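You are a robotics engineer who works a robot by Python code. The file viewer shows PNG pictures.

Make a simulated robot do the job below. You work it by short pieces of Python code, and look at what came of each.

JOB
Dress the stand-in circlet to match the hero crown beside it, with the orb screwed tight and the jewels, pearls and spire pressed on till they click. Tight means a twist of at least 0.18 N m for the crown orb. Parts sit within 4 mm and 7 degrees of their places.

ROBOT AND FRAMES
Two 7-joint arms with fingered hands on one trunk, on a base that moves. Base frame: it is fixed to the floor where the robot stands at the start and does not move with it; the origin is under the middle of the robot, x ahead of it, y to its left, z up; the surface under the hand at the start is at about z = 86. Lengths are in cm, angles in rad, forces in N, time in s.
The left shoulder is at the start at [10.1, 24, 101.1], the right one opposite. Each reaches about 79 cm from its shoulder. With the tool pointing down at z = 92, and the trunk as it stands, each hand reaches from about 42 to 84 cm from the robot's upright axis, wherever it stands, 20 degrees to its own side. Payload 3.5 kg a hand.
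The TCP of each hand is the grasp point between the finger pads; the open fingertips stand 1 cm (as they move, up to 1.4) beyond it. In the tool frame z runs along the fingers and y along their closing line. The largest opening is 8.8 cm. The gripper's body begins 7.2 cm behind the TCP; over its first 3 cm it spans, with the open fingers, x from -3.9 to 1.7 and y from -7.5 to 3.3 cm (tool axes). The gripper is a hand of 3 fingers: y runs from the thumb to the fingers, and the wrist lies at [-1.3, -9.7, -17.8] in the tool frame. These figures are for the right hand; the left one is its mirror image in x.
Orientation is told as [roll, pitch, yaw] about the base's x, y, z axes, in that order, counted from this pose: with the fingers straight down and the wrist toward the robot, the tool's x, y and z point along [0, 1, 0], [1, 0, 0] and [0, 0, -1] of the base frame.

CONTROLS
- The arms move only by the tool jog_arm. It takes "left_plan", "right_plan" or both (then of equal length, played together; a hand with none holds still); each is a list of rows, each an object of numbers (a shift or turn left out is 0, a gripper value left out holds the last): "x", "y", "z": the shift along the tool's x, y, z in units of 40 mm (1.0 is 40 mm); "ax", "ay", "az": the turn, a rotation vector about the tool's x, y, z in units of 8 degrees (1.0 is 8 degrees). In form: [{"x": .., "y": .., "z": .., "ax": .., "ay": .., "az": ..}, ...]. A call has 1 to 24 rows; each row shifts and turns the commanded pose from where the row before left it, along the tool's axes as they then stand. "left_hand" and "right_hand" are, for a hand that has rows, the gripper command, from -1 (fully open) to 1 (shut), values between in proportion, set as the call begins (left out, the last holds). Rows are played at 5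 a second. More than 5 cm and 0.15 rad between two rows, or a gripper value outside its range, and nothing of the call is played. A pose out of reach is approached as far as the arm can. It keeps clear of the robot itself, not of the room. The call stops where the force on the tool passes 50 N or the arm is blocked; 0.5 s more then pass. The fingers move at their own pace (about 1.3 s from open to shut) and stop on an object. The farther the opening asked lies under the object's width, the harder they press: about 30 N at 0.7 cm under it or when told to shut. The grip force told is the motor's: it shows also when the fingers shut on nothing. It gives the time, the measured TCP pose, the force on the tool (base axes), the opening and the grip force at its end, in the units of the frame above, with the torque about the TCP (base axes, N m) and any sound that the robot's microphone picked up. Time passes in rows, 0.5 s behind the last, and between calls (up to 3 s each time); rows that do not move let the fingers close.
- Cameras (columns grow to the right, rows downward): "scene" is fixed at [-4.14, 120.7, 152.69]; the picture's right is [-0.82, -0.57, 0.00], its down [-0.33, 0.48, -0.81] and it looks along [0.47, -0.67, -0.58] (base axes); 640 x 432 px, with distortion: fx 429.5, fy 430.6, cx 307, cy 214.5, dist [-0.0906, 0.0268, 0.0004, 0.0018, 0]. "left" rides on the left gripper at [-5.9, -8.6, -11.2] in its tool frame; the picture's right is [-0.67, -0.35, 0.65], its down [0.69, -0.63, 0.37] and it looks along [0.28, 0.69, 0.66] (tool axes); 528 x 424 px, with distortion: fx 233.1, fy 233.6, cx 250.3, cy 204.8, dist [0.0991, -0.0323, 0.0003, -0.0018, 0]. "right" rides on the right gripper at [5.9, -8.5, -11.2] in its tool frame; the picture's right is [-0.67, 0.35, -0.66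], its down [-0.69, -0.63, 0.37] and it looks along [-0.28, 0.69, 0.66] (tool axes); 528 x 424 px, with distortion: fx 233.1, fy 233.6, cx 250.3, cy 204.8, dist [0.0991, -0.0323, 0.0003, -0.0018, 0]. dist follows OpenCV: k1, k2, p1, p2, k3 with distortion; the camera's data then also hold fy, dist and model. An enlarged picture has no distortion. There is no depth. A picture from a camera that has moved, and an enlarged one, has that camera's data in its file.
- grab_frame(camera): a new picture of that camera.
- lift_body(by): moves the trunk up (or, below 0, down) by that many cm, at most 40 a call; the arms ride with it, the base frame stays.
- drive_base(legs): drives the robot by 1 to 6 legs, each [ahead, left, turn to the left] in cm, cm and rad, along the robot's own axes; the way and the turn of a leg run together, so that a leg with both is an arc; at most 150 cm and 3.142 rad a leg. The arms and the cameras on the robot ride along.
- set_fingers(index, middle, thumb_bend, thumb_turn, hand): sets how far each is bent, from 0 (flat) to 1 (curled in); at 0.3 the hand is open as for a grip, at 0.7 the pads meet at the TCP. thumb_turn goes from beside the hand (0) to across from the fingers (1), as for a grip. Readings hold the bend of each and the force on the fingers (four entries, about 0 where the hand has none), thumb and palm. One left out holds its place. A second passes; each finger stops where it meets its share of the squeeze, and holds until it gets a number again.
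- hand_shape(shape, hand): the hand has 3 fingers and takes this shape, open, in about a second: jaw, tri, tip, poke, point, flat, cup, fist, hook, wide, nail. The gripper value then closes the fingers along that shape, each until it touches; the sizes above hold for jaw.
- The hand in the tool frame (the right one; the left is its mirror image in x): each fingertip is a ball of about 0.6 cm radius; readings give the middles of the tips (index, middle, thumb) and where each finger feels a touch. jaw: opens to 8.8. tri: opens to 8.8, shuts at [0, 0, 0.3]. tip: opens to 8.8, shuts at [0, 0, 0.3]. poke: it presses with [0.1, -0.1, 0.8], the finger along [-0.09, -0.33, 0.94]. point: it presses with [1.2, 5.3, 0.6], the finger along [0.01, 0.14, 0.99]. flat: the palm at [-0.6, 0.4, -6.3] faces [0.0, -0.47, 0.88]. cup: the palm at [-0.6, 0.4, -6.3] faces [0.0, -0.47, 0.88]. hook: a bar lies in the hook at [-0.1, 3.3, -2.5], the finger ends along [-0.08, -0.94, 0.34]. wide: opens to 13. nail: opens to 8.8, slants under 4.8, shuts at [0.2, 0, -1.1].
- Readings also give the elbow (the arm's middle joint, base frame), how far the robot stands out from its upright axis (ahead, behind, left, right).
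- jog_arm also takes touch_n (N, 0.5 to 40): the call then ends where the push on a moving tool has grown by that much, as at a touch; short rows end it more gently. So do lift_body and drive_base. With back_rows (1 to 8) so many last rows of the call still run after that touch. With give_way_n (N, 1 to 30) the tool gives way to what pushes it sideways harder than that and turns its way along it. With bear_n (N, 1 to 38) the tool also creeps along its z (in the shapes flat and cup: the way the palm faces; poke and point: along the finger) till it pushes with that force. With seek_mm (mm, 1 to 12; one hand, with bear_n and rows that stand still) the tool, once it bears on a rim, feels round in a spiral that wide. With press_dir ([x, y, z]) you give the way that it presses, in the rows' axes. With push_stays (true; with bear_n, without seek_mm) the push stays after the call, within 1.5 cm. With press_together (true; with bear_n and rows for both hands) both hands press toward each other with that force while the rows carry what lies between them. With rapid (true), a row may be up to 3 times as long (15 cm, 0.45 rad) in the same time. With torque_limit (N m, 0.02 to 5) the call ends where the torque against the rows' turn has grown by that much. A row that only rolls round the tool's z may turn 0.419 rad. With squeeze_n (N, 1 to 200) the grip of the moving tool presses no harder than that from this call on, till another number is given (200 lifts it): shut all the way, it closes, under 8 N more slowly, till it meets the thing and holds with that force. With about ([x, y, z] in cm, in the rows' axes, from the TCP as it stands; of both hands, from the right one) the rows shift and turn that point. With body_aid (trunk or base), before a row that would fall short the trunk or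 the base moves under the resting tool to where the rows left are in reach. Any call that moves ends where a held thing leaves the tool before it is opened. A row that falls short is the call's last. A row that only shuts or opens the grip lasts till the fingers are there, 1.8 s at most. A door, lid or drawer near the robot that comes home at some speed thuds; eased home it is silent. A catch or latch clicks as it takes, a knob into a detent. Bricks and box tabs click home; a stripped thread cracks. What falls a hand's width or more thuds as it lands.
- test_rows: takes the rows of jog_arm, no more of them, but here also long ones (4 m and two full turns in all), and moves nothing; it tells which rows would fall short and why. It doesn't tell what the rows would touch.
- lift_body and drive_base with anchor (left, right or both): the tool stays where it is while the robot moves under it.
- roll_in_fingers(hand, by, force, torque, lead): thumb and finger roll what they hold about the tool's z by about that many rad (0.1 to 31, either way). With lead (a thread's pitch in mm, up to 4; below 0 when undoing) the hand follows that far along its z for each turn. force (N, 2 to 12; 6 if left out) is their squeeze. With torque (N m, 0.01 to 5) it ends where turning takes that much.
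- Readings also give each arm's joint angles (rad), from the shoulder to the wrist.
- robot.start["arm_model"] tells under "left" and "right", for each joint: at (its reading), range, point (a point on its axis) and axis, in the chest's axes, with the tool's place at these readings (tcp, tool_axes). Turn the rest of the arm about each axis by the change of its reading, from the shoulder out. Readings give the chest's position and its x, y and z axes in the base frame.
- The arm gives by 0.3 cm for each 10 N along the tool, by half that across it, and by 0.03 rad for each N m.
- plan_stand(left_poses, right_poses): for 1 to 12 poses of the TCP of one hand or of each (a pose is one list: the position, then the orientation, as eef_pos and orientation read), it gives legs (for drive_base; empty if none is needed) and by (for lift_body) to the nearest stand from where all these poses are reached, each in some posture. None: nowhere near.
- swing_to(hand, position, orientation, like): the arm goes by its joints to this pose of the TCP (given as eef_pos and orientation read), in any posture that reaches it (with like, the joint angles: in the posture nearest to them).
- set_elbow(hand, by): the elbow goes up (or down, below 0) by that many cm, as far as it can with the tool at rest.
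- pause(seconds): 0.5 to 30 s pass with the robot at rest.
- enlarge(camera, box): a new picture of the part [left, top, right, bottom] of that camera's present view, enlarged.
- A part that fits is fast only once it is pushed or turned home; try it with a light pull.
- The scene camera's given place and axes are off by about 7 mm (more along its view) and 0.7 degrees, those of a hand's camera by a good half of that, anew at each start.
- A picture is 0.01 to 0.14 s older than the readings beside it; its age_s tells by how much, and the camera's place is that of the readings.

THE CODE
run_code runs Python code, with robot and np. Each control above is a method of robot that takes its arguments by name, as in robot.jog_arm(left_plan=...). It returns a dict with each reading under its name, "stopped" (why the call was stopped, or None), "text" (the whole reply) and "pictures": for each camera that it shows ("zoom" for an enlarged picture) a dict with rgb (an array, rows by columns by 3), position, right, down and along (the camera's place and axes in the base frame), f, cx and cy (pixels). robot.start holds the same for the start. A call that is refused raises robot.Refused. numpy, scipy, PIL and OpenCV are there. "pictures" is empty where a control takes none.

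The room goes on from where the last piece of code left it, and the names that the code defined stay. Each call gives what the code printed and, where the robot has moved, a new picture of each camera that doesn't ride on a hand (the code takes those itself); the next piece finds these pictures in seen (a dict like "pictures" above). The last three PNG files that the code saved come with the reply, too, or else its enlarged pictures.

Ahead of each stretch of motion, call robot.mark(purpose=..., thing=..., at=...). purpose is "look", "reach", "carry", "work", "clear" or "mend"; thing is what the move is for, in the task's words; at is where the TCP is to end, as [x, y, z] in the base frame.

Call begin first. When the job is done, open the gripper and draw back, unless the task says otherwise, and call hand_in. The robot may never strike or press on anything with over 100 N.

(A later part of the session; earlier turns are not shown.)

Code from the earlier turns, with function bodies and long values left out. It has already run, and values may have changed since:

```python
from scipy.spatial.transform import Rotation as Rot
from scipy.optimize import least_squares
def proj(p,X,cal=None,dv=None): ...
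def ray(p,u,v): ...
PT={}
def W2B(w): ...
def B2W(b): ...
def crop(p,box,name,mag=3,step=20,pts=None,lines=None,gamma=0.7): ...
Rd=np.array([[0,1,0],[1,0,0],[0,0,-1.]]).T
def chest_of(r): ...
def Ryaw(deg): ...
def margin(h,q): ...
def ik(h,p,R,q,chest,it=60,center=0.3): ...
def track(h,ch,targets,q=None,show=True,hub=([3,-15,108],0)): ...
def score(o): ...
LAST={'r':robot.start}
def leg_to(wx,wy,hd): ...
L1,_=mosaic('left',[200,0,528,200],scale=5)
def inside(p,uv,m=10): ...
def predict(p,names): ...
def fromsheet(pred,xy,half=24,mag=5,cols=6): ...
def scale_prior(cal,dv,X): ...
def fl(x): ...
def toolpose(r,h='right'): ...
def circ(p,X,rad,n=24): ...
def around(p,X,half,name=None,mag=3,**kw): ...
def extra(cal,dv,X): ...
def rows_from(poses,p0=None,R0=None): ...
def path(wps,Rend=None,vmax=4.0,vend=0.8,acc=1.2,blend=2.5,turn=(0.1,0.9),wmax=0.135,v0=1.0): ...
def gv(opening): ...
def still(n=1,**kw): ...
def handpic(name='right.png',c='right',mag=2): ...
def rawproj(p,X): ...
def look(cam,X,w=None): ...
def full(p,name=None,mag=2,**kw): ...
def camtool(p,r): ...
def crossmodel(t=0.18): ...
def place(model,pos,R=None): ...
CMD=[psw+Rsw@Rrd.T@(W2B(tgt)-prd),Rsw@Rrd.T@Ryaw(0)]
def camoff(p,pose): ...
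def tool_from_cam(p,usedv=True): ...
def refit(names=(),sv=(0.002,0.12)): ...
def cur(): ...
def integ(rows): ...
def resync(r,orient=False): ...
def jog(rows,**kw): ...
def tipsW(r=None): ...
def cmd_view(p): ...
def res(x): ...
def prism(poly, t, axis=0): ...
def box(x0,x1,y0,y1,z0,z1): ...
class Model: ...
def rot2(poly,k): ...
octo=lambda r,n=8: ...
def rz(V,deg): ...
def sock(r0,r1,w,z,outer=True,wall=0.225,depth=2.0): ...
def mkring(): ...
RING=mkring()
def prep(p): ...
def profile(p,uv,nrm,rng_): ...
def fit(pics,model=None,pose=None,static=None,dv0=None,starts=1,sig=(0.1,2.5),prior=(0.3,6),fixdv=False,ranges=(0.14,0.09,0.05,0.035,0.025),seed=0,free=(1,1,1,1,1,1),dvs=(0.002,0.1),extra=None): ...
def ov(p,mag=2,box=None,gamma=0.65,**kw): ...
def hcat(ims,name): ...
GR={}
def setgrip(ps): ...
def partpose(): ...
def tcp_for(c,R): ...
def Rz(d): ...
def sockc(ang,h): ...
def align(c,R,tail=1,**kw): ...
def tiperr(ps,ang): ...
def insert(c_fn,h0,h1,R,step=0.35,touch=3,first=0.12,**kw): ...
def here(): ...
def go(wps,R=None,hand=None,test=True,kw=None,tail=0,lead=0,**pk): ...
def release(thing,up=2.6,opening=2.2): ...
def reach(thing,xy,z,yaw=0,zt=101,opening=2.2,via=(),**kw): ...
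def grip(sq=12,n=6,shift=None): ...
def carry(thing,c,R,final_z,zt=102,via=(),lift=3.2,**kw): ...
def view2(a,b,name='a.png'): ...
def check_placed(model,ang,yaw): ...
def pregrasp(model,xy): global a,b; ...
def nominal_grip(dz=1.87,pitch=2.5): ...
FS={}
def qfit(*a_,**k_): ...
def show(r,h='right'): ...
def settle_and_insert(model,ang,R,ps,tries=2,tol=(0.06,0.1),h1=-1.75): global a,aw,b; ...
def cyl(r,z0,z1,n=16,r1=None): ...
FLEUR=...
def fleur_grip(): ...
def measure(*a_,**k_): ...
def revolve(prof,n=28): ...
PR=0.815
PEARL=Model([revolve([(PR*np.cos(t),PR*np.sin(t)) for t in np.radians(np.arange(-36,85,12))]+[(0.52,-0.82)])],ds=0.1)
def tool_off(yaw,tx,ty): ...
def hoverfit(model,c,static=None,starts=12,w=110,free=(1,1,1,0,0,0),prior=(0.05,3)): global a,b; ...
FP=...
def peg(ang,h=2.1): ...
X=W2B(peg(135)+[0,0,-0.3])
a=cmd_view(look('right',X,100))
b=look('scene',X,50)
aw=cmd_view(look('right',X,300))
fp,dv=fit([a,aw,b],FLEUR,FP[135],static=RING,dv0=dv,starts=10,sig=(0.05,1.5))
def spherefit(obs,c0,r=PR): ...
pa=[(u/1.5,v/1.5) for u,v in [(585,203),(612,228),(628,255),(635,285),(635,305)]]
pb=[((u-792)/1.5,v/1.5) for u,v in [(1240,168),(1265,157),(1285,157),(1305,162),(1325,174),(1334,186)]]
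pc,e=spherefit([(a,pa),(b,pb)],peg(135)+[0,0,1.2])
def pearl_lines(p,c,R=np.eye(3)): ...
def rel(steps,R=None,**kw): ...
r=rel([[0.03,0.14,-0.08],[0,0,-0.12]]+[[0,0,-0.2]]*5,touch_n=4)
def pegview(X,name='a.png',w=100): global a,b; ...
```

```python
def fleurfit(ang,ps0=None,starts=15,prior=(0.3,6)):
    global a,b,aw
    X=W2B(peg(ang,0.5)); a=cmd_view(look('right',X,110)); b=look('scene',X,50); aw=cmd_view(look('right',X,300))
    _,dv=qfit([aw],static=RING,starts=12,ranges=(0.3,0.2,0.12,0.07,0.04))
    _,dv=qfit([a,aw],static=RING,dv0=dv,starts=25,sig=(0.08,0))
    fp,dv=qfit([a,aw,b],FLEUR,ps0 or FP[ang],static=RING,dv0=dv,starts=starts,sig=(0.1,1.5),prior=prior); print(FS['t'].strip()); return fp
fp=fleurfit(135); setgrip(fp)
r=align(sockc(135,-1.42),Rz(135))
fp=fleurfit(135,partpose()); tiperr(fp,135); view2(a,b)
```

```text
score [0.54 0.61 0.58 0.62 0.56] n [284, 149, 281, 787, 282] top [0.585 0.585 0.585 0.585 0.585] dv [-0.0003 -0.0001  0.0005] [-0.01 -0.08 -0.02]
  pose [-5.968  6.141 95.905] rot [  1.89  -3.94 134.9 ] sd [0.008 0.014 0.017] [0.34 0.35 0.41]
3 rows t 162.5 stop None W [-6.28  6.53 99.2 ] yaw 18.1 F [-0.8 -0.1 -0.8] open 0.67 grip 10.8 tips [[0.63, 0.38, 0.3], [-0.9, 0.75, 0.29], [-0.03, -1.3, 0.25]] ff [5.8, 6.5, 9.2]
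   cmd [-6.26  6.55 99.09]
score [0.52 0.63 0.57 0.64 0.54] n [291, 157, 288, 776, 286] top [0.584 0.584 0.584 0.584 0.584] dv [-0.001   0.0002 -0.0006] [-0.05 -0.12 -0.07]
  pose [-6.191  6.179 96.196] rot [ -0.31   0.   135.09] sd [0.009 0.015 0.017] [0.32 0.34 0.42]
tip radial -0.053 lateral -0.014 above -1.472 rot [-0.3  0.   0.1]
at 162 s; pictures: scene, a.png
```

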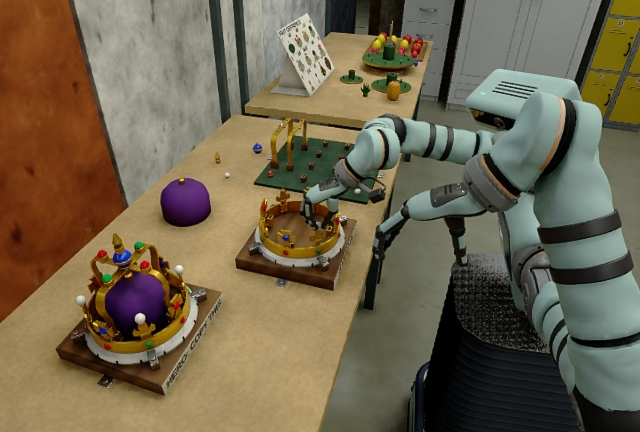

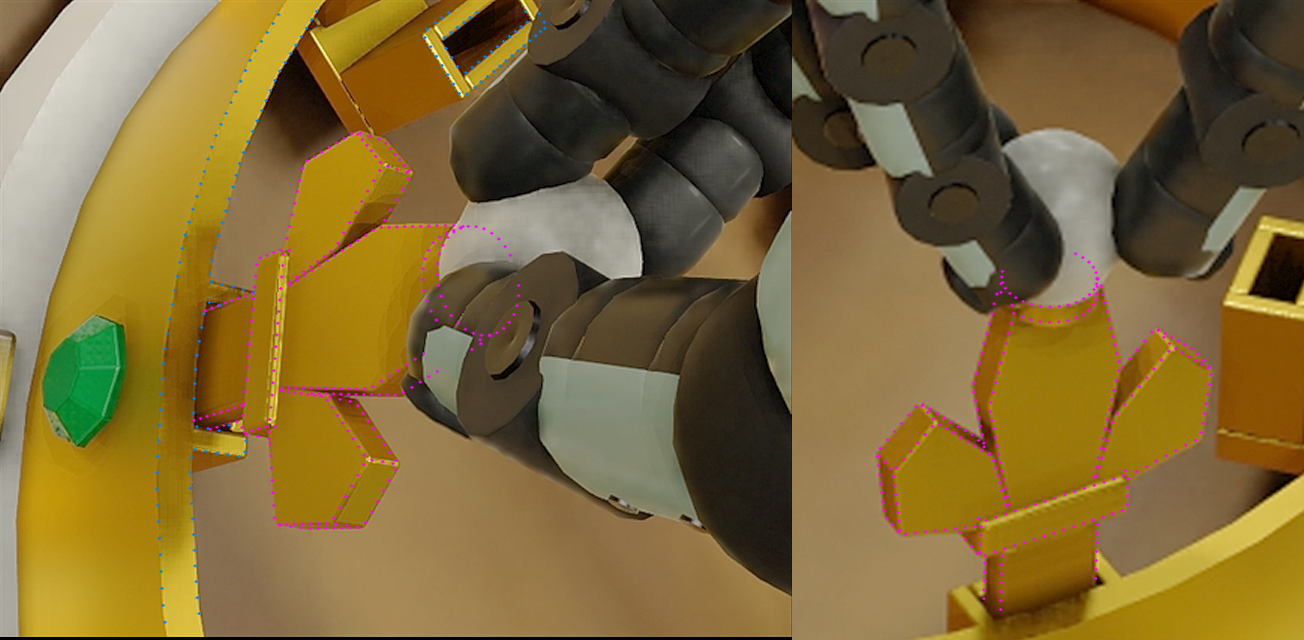

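```python
r=rel([[0,0,-0.16],[0,0,-0.15]],touch_n=3)
r=release('pearl',up=2.4,opening=3.0)
pC=B2W(PT['pC']); print(pC)
def approach(thing,c,yaw,hover=2.4,zt=101.2,via=(),opening=3.0,ty=-0.1,tx=0.2,dz=0.45,**kw):
    off=tool_off(yaw,tx,ty); h=here(); xy=np.array(c[:2])+off
    robot.mark(purpose='reach',thing=thing,at=fl(W2B([*xy,c[2]+dz])))
    w=([[h[0],h[1],zt]] if zt>h[2]+0.3 else [])+list(via)+[[*xy,c[2]+hover+4],[*xy,c[2]+hover]]
    return go(w,Ryaw(yaw),hand=gv(opening),**{'blend':3,'vend':0.4,'acc':1.0,'turn':(0.03,0.75),'tail':1,**kw})
r=approach('second pearl',pC,15,via=[[-8,-10,101.2]])
d=hoverfit(PEARL,pC); print('want',tool_off(15,0.2,-0.1)); c=check_placed(FLEUR,135,135); print(LAST['r']['right_joint angles'],B2W(LAST['r']['right_elbow']))
hcat([ov(a,1.0),ov(b,1.0,lines=[circ(b,t,0.6) for t in tipsW()]),ov(c,1.0,[170,0,490,430])],'b.png')
```

```text
2 rows t 163.2 stop None W [-6.29  6.42 98.72] yaw 18.0 F [-0.   0.5  0.5] open 0.67 grip 9.9 tips [[0.63, 0.38, 0.3], [-0.9, 0.75, 0.29], [0.01, -1.17, 0.24]] ff [5.9, 6.4, 9.3]
   cmd [-6.26  6.55 98.78]
4 rows t 165.5 stop None W [ -6.31   6.45 101.12] yaw 18.0 F [-1.1  0.8 -1.2] open 2.92 grip 0.1 tips [[0.42, 2.09, 0.34], [-1.02, 2.11, 0.35], [-0.05, -2.07, 0.18]] ff [0.1, 0.0, 0.1]
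   cmd [ -6.26   6.55 101.18]
[ -8.48093706 -26.25779132  87.89226551]
15 rows t 169.4 stop None W [ -8.77 -26.21  90.14] yaw 14.7 F [ 0.5  0.5 -0.3] open 2.92 grip 0.1 tips [[0.42, 2.09, 0.34], [-1.02, 2.11, 0.35], [-0.05, -2.07, 0.18]] ff [0.0, 0.0, 0.1]
   cmd [ -8.63 -26.09  90.29]
score [0.8] n [55] top [0.804 0.804 0.804] dv [0. 0. 0.] [0. 0. 0.]
  pose [ -8.489 -26.252  87.883] rot [0. 0. 0.] sd [0.014 0.034 0.024] [0. 0. 0.]
score [0.81] n [65] top [0.788 0.788 0.788 0.788 0.788] dv [0. 0. 0.] [0. 0. 0.]
  pose [ -8.48  -26.088  88.104] rot [0. 0. 0.] sd [0.069 0.028 0.089] [0. 0. 0.]
tool - part [-0.2  -0.03  2.15]
want [-0.14835639  0.16730326]
score [0.56] n [286] top [0.557 0.557 0.557 0.556 0.556] dv [0. 0. 0.] [0. 0. 0.]
  pose [-6.218  6.22  95.923] rot [ -0.01   0.01 134.98] sd [0.018 0.06  0.05 ] [0.62 0.41 0.66]
[1.117, 1.379, -0.45, 2.351, 1.744, -1.806, 1.578] [-27.59649306 -56.19117016 100.21      ]
at 169 s; pictures: scene, b.png
```

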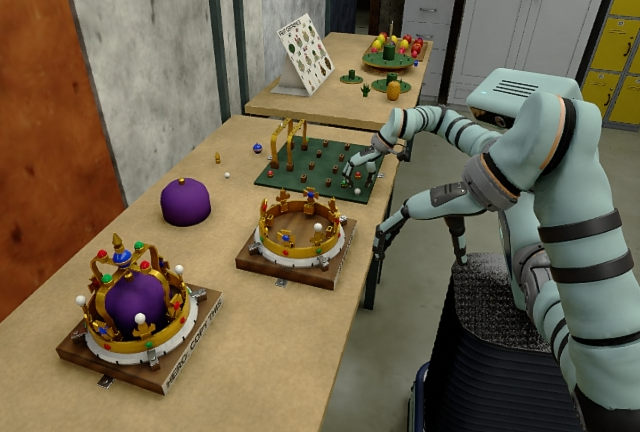

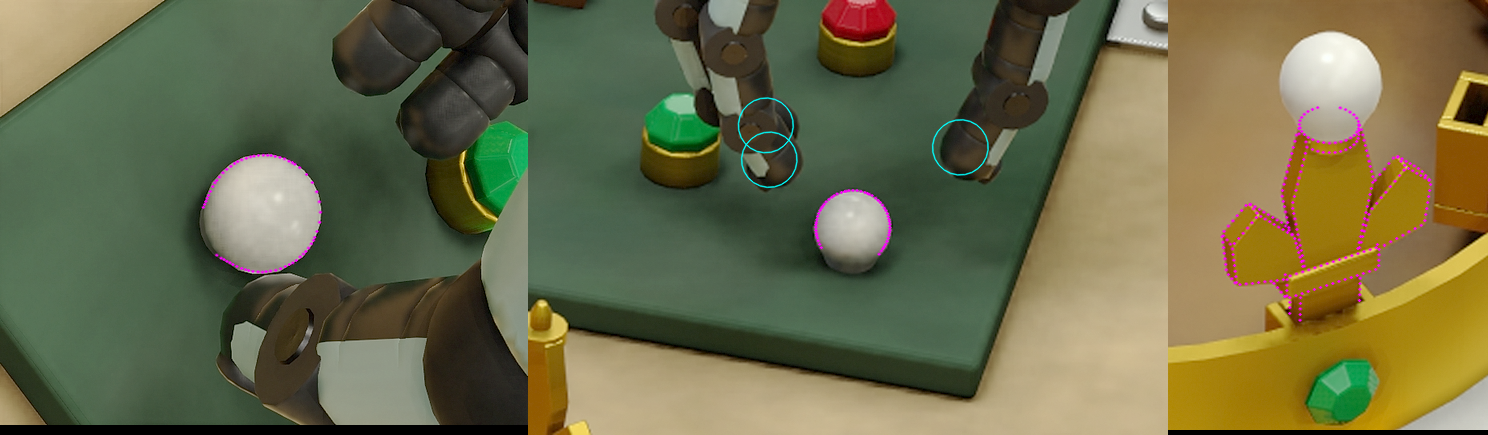

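```python
h=here()
r=go([[h[0]+0.1,h[1]+0.14,88.42]],vmax=0.7,v0=0.5,vend=0.3,kw=dict(touch_n=4))
d=hoverfit(PEARL,pC); im1=[ov(a,0.9),ov(b,0.9,lines=[circ(b,t,0.6) for t in tipsW()])]; hcat(im1,'b.png')
assert np.abs(d-[*tool_off(15,0.2,-0.1),0.35]).max()<0.25
r=grip(sq=7,n=7)
assert r['right_opening']>0.4
GR['p']=np.array([-0.3,-0.1,0.45]); GR['R']=Rd.T.copy()
r=carry('second pearl',peg(225)+[0,0,0.82+0.35],Rz(18),98.7,zt=101.2,lift=4)
def pearlmeasure(ang):
    global pc
    FP[ang]=fleurfit(ang,prior=(0.15,3))
    pp=partpose()
    p2,_=qfit([a,b],PEARL,(pp[0],np.eye(3)),starts=30,prior=(0.3,1),free=(1,1,1,0,0,0),fixdv=True,dv0=a['dv'],sig=(0.15,0)); print(FS['t'].strip())
    pc=p2[0]; print('pearl - peg',np.round(pc-peg(ang),2))
    ua,ub=proj(a,W2B(pc+[0,0,-0.5])),proj(b,W2B(pc+[0,0,-0.5]))
    hcat([crop(a,[ua[0]-130,ua[1]-110,ua[0]+130,ua[1]+110],None,2.6,step=20,lines=pearl_lines(a,pc),pts=[W2B(peg(ang))]),crop(b,[ub[0]-100,ub[1]-110,ub[0]+100,ub[1]+110],None,2.6,step=20,lines=pearl_lines(b,pc),pts=[W2B(peg(ang))])],'a.png')
pearlmeasure(225)
```

```text
3 rows t 170.7 stop None W [ -8.76 -25.94  88.37] yaw 14.7 F [0.8 0.8 0. ] open 2.92 grip 0.0 tips [[0.42, 2.09, 0.34], [-1.02, 2.11, 0.35], [-0.05, -2.07, 0.18]] ff [0.0, 0.0, 0.1]
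   cmd [ -8.53 -25.95  88.42]
score [0.78] n [49] top [0.784 0.783 0.783] dv [0. 0. 0.] [0. 0. 0.]
  pose [ -8.497 -26.254  87.883] rot [0. 0. 0.] sd [0.014 0.034 0.024] [0. 0. 0.]
score [0.79] n [63] top [0.801 0.801 0.801 0.801 0.801] dv [0. 0. 0.] [0. 0. 0.]
  pose [ -8.457 -26.132  88.077] rot [0. 0. 0.] sd [0.076 0.034 0.082] [0. 0. 0.]
tool - part [-0.14  0.21  0.27]
7 rows t 172.8 stop None W [ -8.77 -25.93  88.38] yaw 14.7 F [0.1 0.1 0.1] open 0.74 grip 4.6 tips [[0.5, 0.88, 0.28], [-0.9, 1.03, 0.43], [0.03, -1.2, 0.35]] ff [2.9, 2.9, 4.8]
   cmd [ -8.53 -25.95  88.42]
14 rows t 175.7 stop None W [-6.17 -5.83 99.64] yaw 17.7 F [-0.2  0.6 -0.2] open 0.94 grip 4.4 tips [[0.5, 0.88, 0.28], [-1.02, 1.04, 0.34], [0.05, -1.21, 0.2]] ff [2.5, 3.2, 4.5]
   cmd [-6.24 -5.93 99.64]
score [0.6  0.41 0.6  0.59 0.57] n [236, 178, 262, 605, 259] top [0.562 0.562 0.562 0.562 0.562] dv [ 0.0012 -0.002  -0.0016] [ 0.06 -0.01  0.03]
  pose [-6.241 -6.218 95.916] rot [ 0.54  0.12 45.72] sd [0.008 0.012 0.014] [0.31 0.3  0.26]
score [0.38 0.66] n [56, 38] top [0.545 0.544 0.544 0.541 0.54 ] dv [ 0.0012 -0.002  -0.0016] [ 0.06 -0.01  0.03]
  pose [-6.058 -6.198 99.243] rot [0. 0. 0.] sd [0.026 0.02  0.025] [0. 0. 0.]
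pearl - peg [0.17 0.03 1.23]
at 176 s; pictures: scene, b.png, a.png
```

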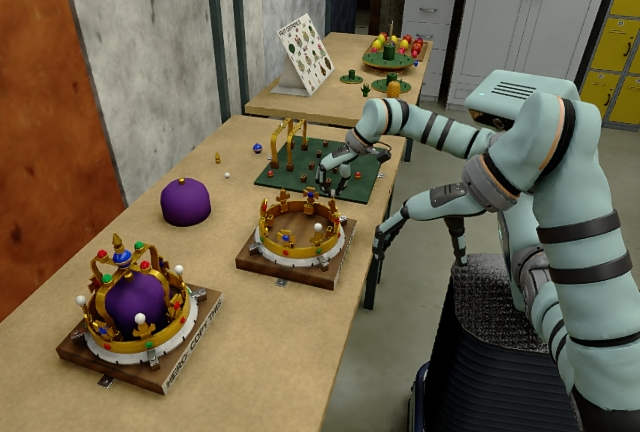

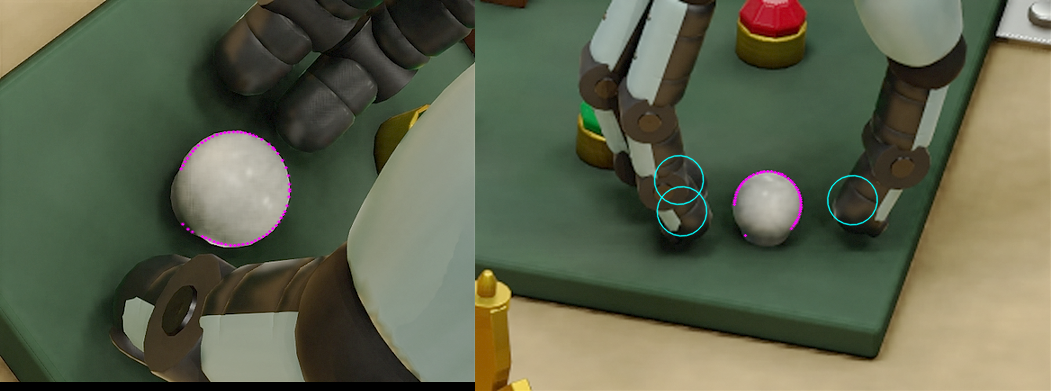

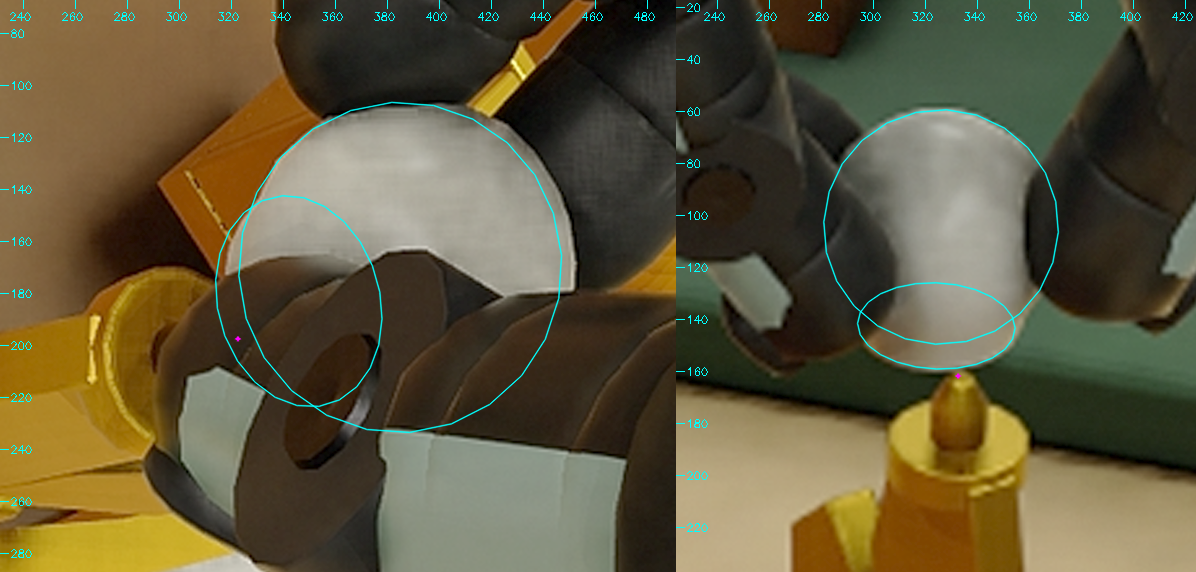

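```python
def press_on(thing,dxy,gap,extra=0.3,touch=5,depth=0.55):
    tot=gap+depth+extra
    robot.mark(purpose='work',thing=thing,at=fl(W2B(here()+[dxy[0],dxy[1],-gap-depth])))
    n=int(np.ceil((tot-0.2)/0.2))
    return rel([[dxy[0],dxy[1],-0.08],[0,0,-0.12]]+[[0,0,-(tot-0.2)/n]]*n,touch_n=touch)
r=press_on('second pearl',(-0.16,0.02),0.41)
pegview(W2B(peg(225)))
```

```text
8 rows t 178.0 stop stopped in row 8 (right hand): the force on the tool changed by as much as was asked; the commanded pose now lies on the row's line, as far along as the tool got W [-6.43 -5.9  98.82] yaw 17.7 F [0.7 0.2 1.5] open 0.89 grip 7.1 tips [[0.5, 0.88, 0.28], [-0.87, 1.01, 0.26], [0.03, -1.12, 0.23]] ff [2.8, 5.0, 6.4]
   extra {'heard': 'snap', 'stopped in row 8 (right hand)': "the force on the tool changed by as much as was asked; the commanded pose now lies on the row's line, as far along as the tool got"}
   resync; planned [-6.4  -5.91 98.38] now [-6.4  -5.88 98.78]
at 178 s; pictures: scene, a.png
```

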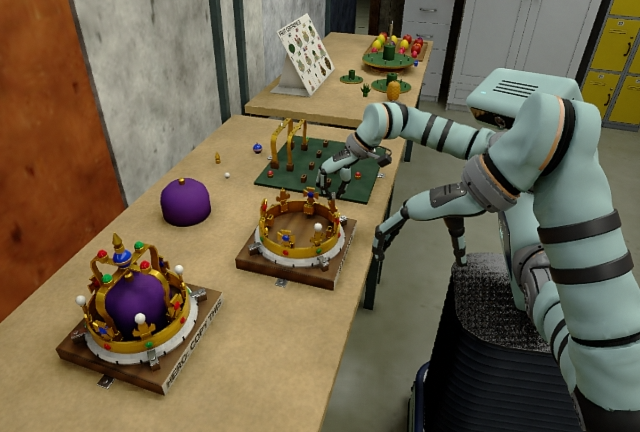

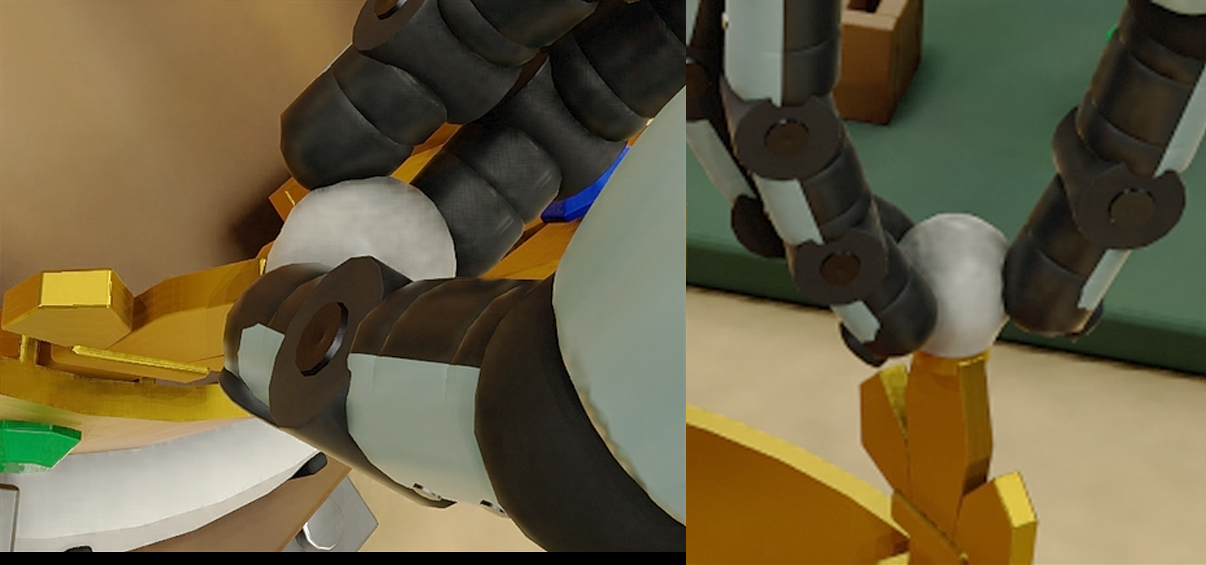

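```python
def pull_pearl(ang,yaw):
    fp=fleurfit(ang); z0=fp[0][2]; setgrip(fp)
    r=align(sockc(ang,-1.4),Rz(yaw))
    fp=fleurfit(ang,partpose()); e,rot=tiperr(fp,ang); print('rose by %.2f'%(fp[0][2]-z0))
    assert fp[0][2]-z0>0.15
    dz=-1.77-e[2]
    r=rel([[0,0,dz/2],[0,0,dz/2]],touch_n=3); FP[ang]=(sockc(ang,-1.75),Rz(yaw))
pull_pearl(225,45)
r=release('second pearl',up=2.4,opening=3.0)
pD=B2W(PT['pD']); print(pD)
r=approach('third pearl',pD,0)
d=hoverfit(PEARL,pD); print('want',tool_off(0,0.2,-0.1)); c=check_placed(FLEUR,225,45); print(LAST['r']['right_joint angles'],B2W(LAST['r']['right_elbow']))
hcat([ov(a,1.0),ov(b,1.0,lines=[circ(b,t,0.6) for t in tipsW()]),ov(c,1.0,[170,0,490,430])],'b.png')
```

```text
score [0.5  0.4  0.54 0.57 0.53] n [254, 144, 261, 559, 252] top [0.519 0.518 0.518 0.518 0.518] dv [ 0.0005 -0.0006 -0.0017] [ 0.03 -0.07 -0.1 ]
  pose [-6.213 -6.225 95.914] rot [ 0.82  0.56 46.19] sd [0.008 0.014 0.015] [0.32 0.33 0.29]
2 rows t 178.8 stop None W [-6.55 -5.89 98.96] yaw 16.7 F [-0.4  0.1 -0.8] open 0.89 grip 7.5 tips [[0.5, 0.88, 0.28], [-0.87, 1.01, 0.26], [0.03, -1.12, 0.23]] ff [2.7, 4.8, 6.2]
   cmd [-6.45 -5.86 99.13]
score [0.5  0.42 0.56 0.57 0.54] n [249, 156, 247, 578, 256] top [0.527 0.527 0.527 0.527 0.526] dv [ 0.0003  0.0001 -0.0003] [-0.09 -0.08 -0.12]
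  pose [-6.305 -6.192 96.114] rot [-0.28 -0.25 46.27] sd [0.008 0.013 0.015] [0.33 0.32 0.28]
tip radial 0.018 lateral -0.061 above -1.555 rot [-0.3 -0.2  1.3]
rose by 0.20
2 rows t 179.7 stop None W [-6.64 -5.96 98.77] yaw 16.7 F [ 0.5 -0.1 -0.8] open 0.89 grip 6.6 tips [[0.5, 0.88, 0.28], [-0.87, 1.01, 0.26], [0.03, -1.12, 0.23]] ff [2.6, 4.9, 6.0]
   cmd [-6.45 -5.86 98.92]
4 rows t 182.2 stop None W [ -6.55  -5.67 101.25] yaw 16.7 F [ 0.9  0.6 -0.1] open 2.92 grip 0.1 tips [[0.62, 2.06, 0.45], [-1.05, 2.07, 0.38], [-0.03, -2.15, 0.28]] ff [0.0, 0.0, 0.1]
   cmd [ -6.45  -5.86 101.32]
[ -8.24490228 -52.01952084  87.90086217]
18 rows t 186.0 stop None W [ -8.6  -51.82  90.  ] yaw -0.3 F [0.5 0.4 0.6] open 2.92 grip 0.1 tips [[0.62, 2.06, 0.45], [-1.05, 2.07, 0.38], [-0.03, -2.15, 0.28]] ff [0.0, 0.0, 0.0]
   cmd [ -8.34 -51.82  90.3 ]
score [0.76] n [55] top [0.765 0.765 0.765] dv [0. 0. 0.] [0. 0. 0.]
  pose [ -8.236 -52.009  87.883] rot [0. 0. 0.] sd [0.014 0.036 0.021] [0. 0. 0.]
score [0.8] n [62] top [0.786 0.786 0.786 0.786 0.786] dv [0. 0. 0.] [0. 0. 0.]
  pose [ -8.238 -51.883  88.056] rot [0. 0. 0.] sd [0.062 0.048 0.093] [0. 0. 0.]
tool - part [-0.2   0.07  2.15]
want [-0.1  0.2]
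score [0.56] n [259] top [0.557 0.557 0.557 0.557 0.557] dv [0. 0. 0.] [0. 0. 0.]
  pose [-6.223 -6.204 95.902] rot [ 0.49 -0.47 47.73] sd [0.016 0.064 0.046] [0.57 0.37 0.39]
[1.005, 2.279, -0.962, 2.058, 1.965, -0.663, 0.585] [-45.53119232 -56.81835624 117.48      ]
at 186 s; pictures: scene, b.png
```

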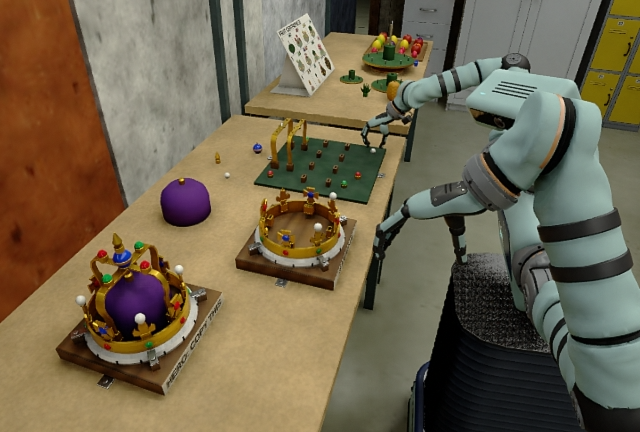

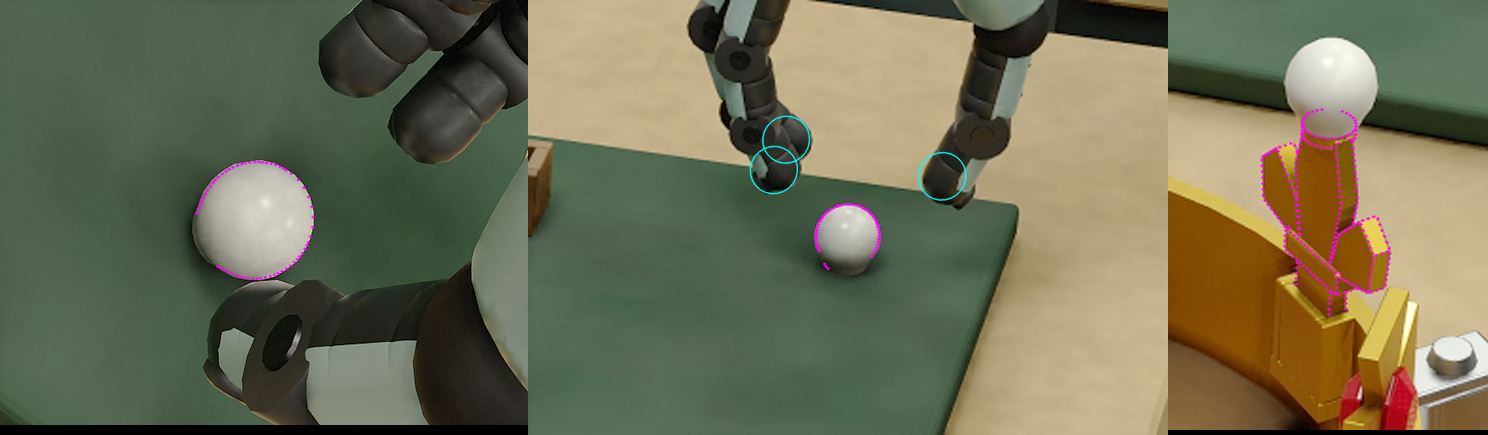

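```python
h=here()
r=go([[h[0]+0.07,h[1]+0.1,88.46]],vmax=0.7,v0=0.5,vend=0.3,kw=dict(touch_n=4))
d=hoverfit(PEARL,pD); im1=[ov(a,0.9),ov(b,0.9,lines=[circ(b,t,0.6) for t in tipsW()])]; hcat(im1,'b.png')
assert np.abs(d-[*tool_off(0,0.2,-0.1),0.35]).max()<0.25
r=grip(sq=7,n=7)
assert r['right_opening']>0.4
GR['p']=np.array([-0.3,0.0,0.42]); GR['R']=Rd.T.copy()
r=carry('third pearl',peg(45)+[0,0,0.82+0.35],Rz(18),98.7,zt=102,lift=4,vmax=4.5,acc=1.1)
pearlmeasure(45)
```

```text
3 rows t 187.1 stop None W [ -8.49 -51.63  88.28] yaw -0.3 F [ 0.3 -0.6  0. ] open 2.92 grip 0.0 tips [[0.62, 2.06, 0.45], [-1.05, 2.07, 0.38], [-0.03, -2.15, 0.28]] ff [0.0, 0.0, 0.0]
   cmd [ -8.27 -51.72  88.46]
score [0.74] n [54] top [0.751 0.751 0.751] dv [0. 0. 0.] [0. 0. 0.]
  pose [ -8.237 -52.009  87.884] rot [0. 0. 0.] sd [0.014 0.036 0.021] [0. 0. 0.]
score [0.83] n [57] top [0.803 0.803 0.803 0.803 0.802] dv [0. 0. 0.] [0. 0. 0.]
  pose [ -8.185 -51.875  88.043] rot [0. 0. 0.] sd [0.071 0.051 0.085] [0. 0. 0.]
tool - part [-0.22  0.14  0.29]
7 rows t 189.2 stop None W [ -8.48 -51.65  88.23] yaw -0.3 F [0.  0.  0.2] open 0.73 grip 5.0 tips [[0.5, 0.62, 0.31], [-0.93, 1.23, 0.33], [0.1, -1.02, 0.16]] ff [1.2, 2.5, 3.4]
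   cmd [ -8.27 -51.72  88.46]
22 rows t 194.5 stop None W [ 6.01  6.32 99.34] yaw 17.8 F [ 0.3 -0.9 -0.5] open 0.66 grip 6.9 tips [[0.39, 0.17, 0.11], [-0.93, 1.23, 0.33], [0.14, -0.76, 0.19]] ff [0.0, 4.3, 5.5]
   cmd [ 6.13  6.48 99.58]
score [0.52 0.7  0.58 0.7  0.55] n [252, 122, 254, 466, 252] top [0.611 0.606 0.606 0.604 0.599] dv [-0.0001  0.001  -0.0019] [-0.08 -0.06 -0.1 ]
  pose [ 6.235  6.217 95.862] rot [ 0.92  0.64 46.84] sd [0.011 0.012 0.018] [0.36 0.41 0.28]
score [0.34 0.48] n [23, 44] top [0.396 0.395 0.386 0.385 0.37 ] dv [-0.0001  0.001  -0.0019] [-0.08 -0.06 -0.1 ]
  pose [ 6.17   6.054 99.376] rot [0. 0. 0.] sd [0.037 0.046 0.044] [0. 0. 0.]
pearl - peg [-0.11 -0.16  1.41]
at 194 s; pictures: scene, b.png, a.png
```

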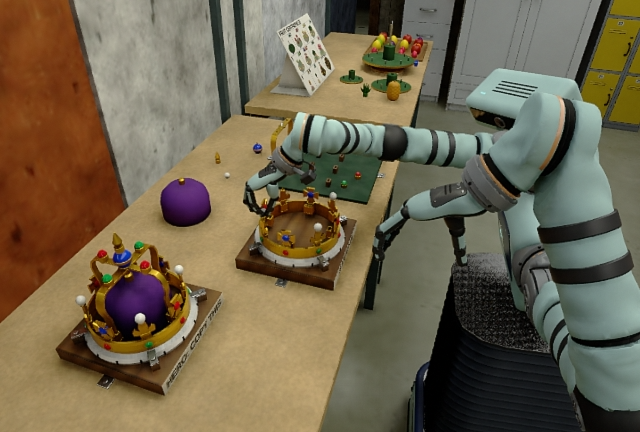

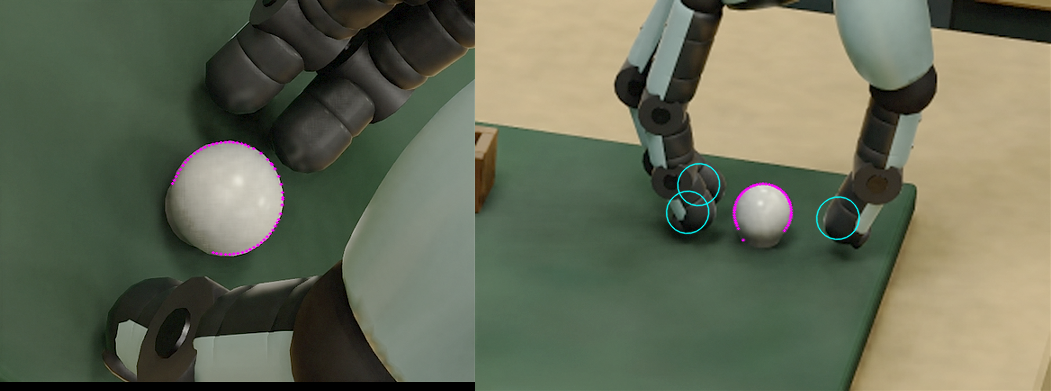

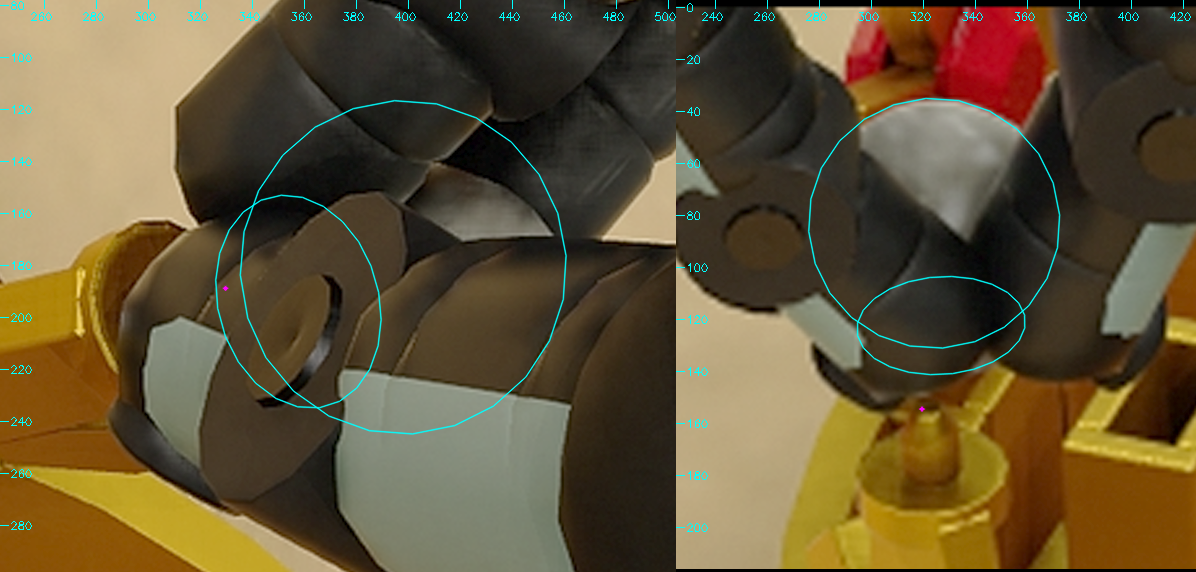

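```python
print(LAST['r'].get('right_touch'))
pc,e=spherefit([(a,[(409,141.5),(422,143),(435,149),(446,158),(454,168)]),(b,[(297,45),(310,37.5),(325,35),(342,38),(357,46)])],peg(45)+[0,0,1.2]); print(pc,e)
print('in tool',CMD[1].T@(W2B(pc)-tool_from_cam(a)[0]))
X=W2B(pc); a2=cmd_view(look('right',X,75)); a2['dv']=a['dv']; b2=look('scene',X,35); l2=look('left',X,60); l2['dv']=L1['dv']
hcat([full(a2,None,1.3,gamma=0.45,lines=pearl_lines(a2,pc)),full(b2,None,1.3,gamma=0.45,lines=pearl_lines(b2,pc))],'a.png')
full(l2,'b.png',2,gamma=0.5,lines=pearl_lines(l2,pc));
```

```text
[None, [-0.88, 0.73, 0.27], [-0.01, -0.34, 0.21]]
[ 6.30516768  5.66641942 99.07872037] [-0.005  0.008  0.004 -0.004 -0.009  0.     0.007  0.002 -0.005  0.001]
in tool [-0.80353694  0.06594634  0.32490572]
at 194 s; pictures: a.png, b.png
```

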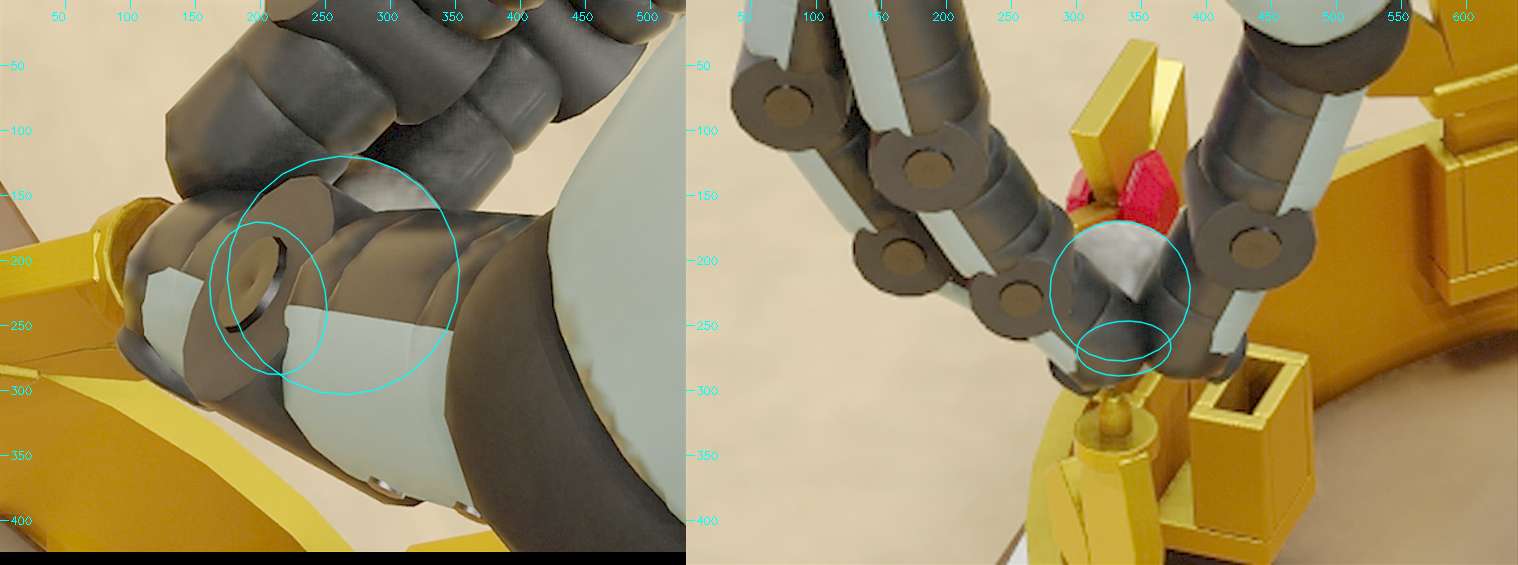

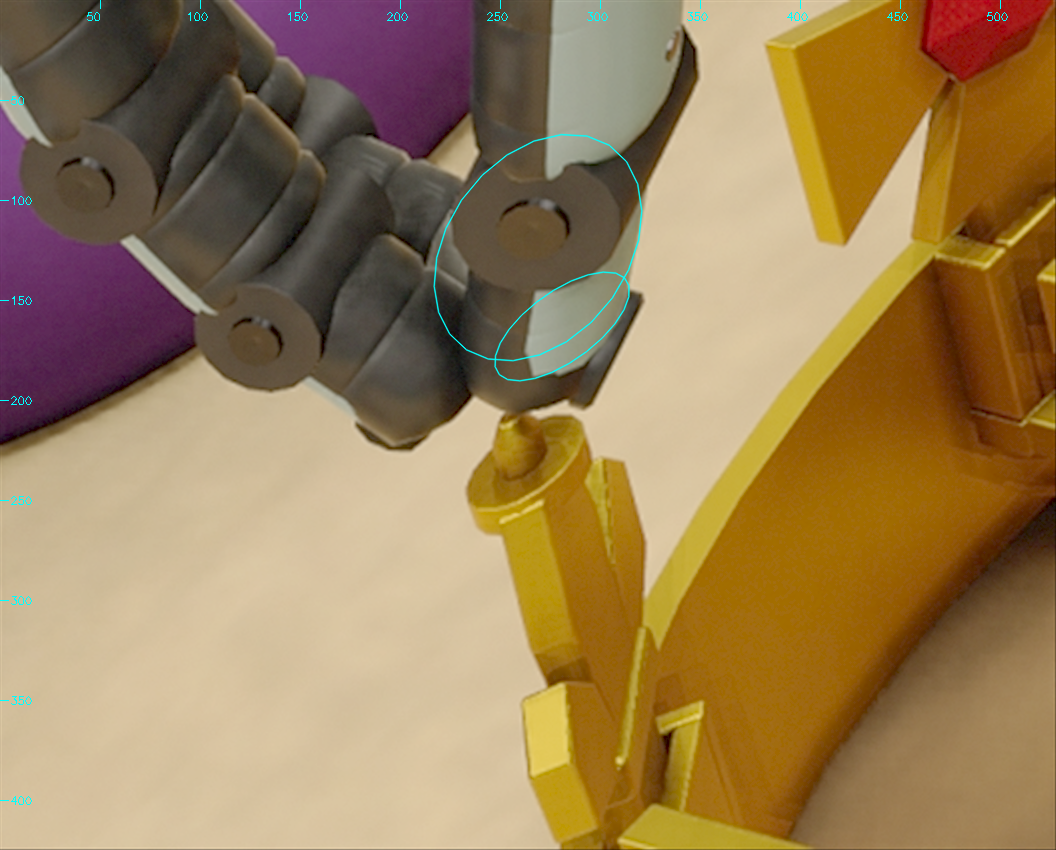

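```python
dxy=(peg(45)-pc)[:2]; print(dxy)
r=rel([[dxy[0]*0.6,dxy[1]*0.6,0],[dxy[0]*0.4,dxy[1]*0.4,-0.05],[0,0,0]])
FP[45]=fleurfit(45,prior=(0.15,3)); print(peg(45))
pc2=pc+[dxy[0],dxy[1],-0.05]
X=W2B(pc2); a2=cmd_view(look('right',X,75)); a2['dv']=a['dv']; b2=look('scene',X,35)
hcat([full(a2,None,1.5,gamma=0.45,lines=pearl_lines(a2,pc2),pts=[W2B(peg(45))]),full(b2,None,1.5,gamma=0.45,lines=pearl_lines(b2,pc2),pts=[W2B(peg(45))])],'a.png')
```

```text
[-0.02945528  0.54488347]
3 rows t 195.2 stop None W [ 6.08  6.86 99.3 ] yaw 17.8 F [-0.2  0.7 -0.1] open 0.66 grip 7.1 tips [[0.39, 0.17, 0.11], [-0.93, 1.23, 0.33], [0.14, -0.76, 0.19]] ff [0.1, 4.4, 5.5]
   cmd [ 6.1   7.03 99.53]
score [0.47 0.69 0.56 0.7  0.56] n [242, 128, 253, 471, 252] top [0.598 0.597 0.597 0.594 0.594] dv [-0.0003  0.0013 -0.0025] [-0.13 -0.1  -0.12]
  pose [ 6.234  6.212 95.852] rot [ 1.1   0.09 46.65] sd [0.01  0.013 0.018] [0.43 0.42 0.27]
[ 6.26598547  6.18616847 97.95195303]
at 195 s; pictures: scene, a.png
```

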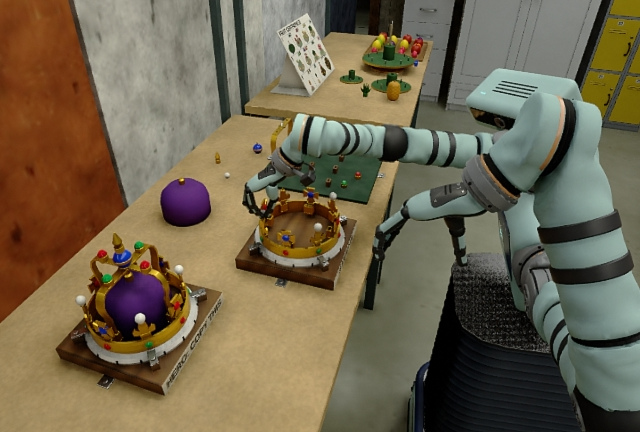

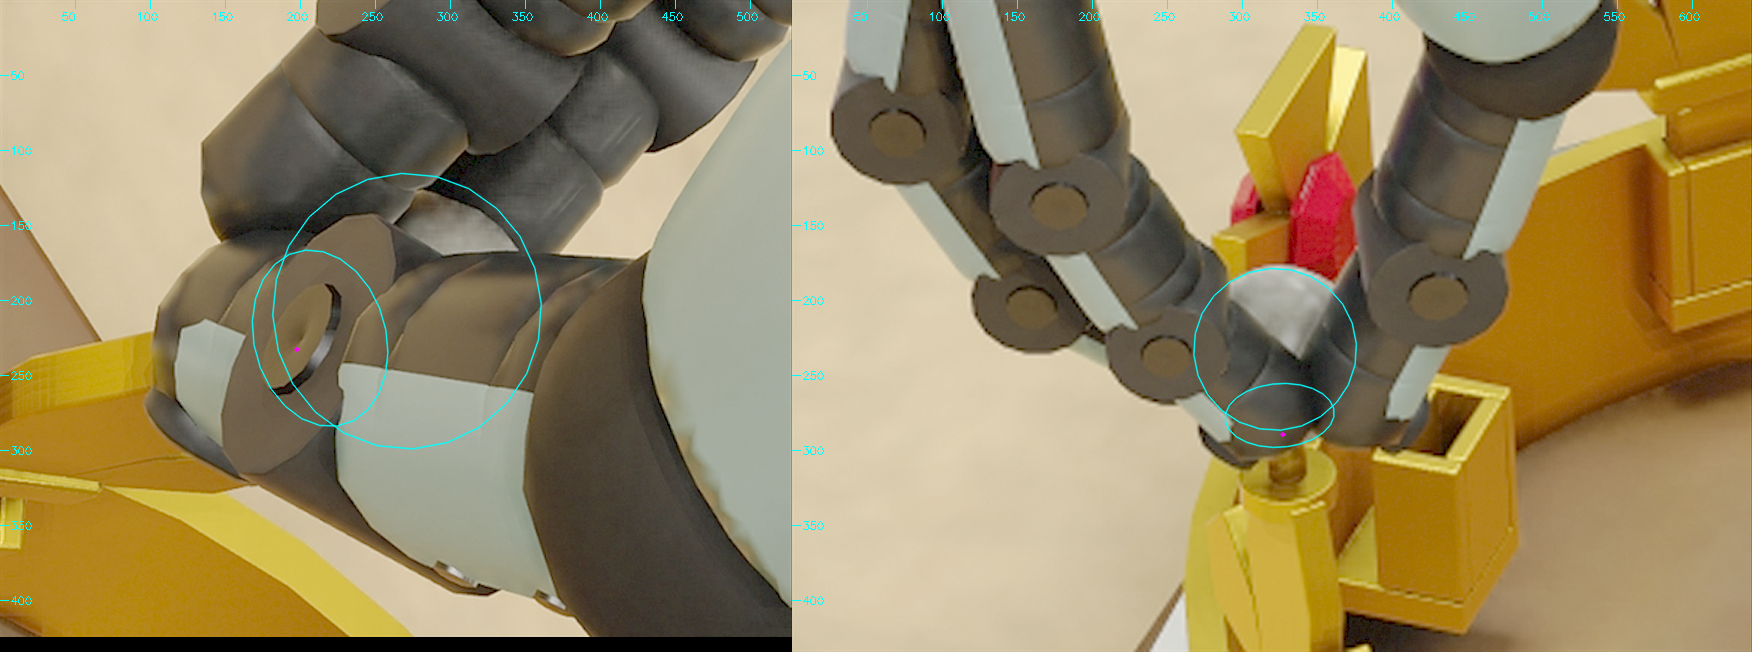

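```python
pc,e=spherefit([(a2,[(u/1.5,v/1.5) for u,v in [(415,193),(450,195),(485,212),(505,232),(518,250)]]),(b2,[((u-792)/1.5,v/1.5) for u,v in [(1228,287),(1255,268),(1280,264),(1310,272),(1335,286)]])],pc2); print(pc,e,pc-peg(45))
print('in tool',CMD[1].T@(W2B(pc)-tool_from_cam(a2)[0]))
hcat([crop(a2,[200,80,400,220],None,4,gamma=0.45,step=20,lines=pearl_lines(a2,pc)),crop(b2,[250,150,400,290],None,4,gamma=0.45,step=20,lines=pearl_lines(b2,pc))],'a.png')
```

```text
[ 6.25193723  6.10309333 98.9919436 ] [-0.012  0.012  0.011 -0.004 -0.012 -0.015  0.015  0.014 -0.013 -0.003] [-0.01404824 -0.08307514  1.03999057]
in tool [-0.81803859  0.06453549  0.30609629]
at 195 s; pictures: a.png
```

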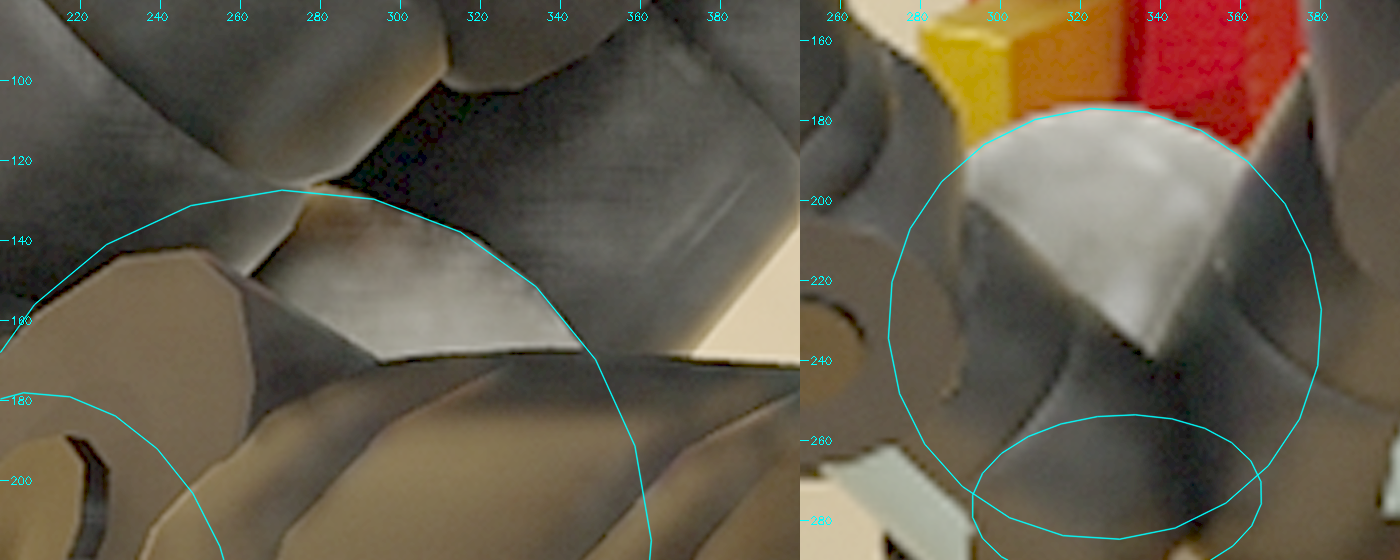

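```python
r=press_on('third pearl',(0.01,0.05),0.24)
print(r.get('right_touch'))
pegview(W2B(peg(45)))
```

```text
7 rows t 197.4 stop stopped in row 7 (right hand): the force on the tool changed by as much as was asked; the commanded pose now lies on the row's line, as far along as the tool got W [ 6.15  6.94 98.59] yaw 17.8 F [0.2 0.3 1.9] open 0.68 grip 7.4 tips [[0.43, 0.15, 0.08], [-0.93, 1.15, 0.24], [0.14, -0.76, 0.19]] ff [0.0, 4.9, 5.9]
   extra {'heard': 'snap', 'stopped in row 7 (right hand)': "the force on the tool changed by as much as was asked; the commanded pose now lies on the row's line, as far along as the tool got"}
   resync; planned [ 6.11  7.08 98.44] now [ 6.13  7.06 98.62]
[None, [-0.92, 0.83, 0.3], [-0.13, -0.45, 0.27]]
at 197 s; pictures: scene, a.png
```

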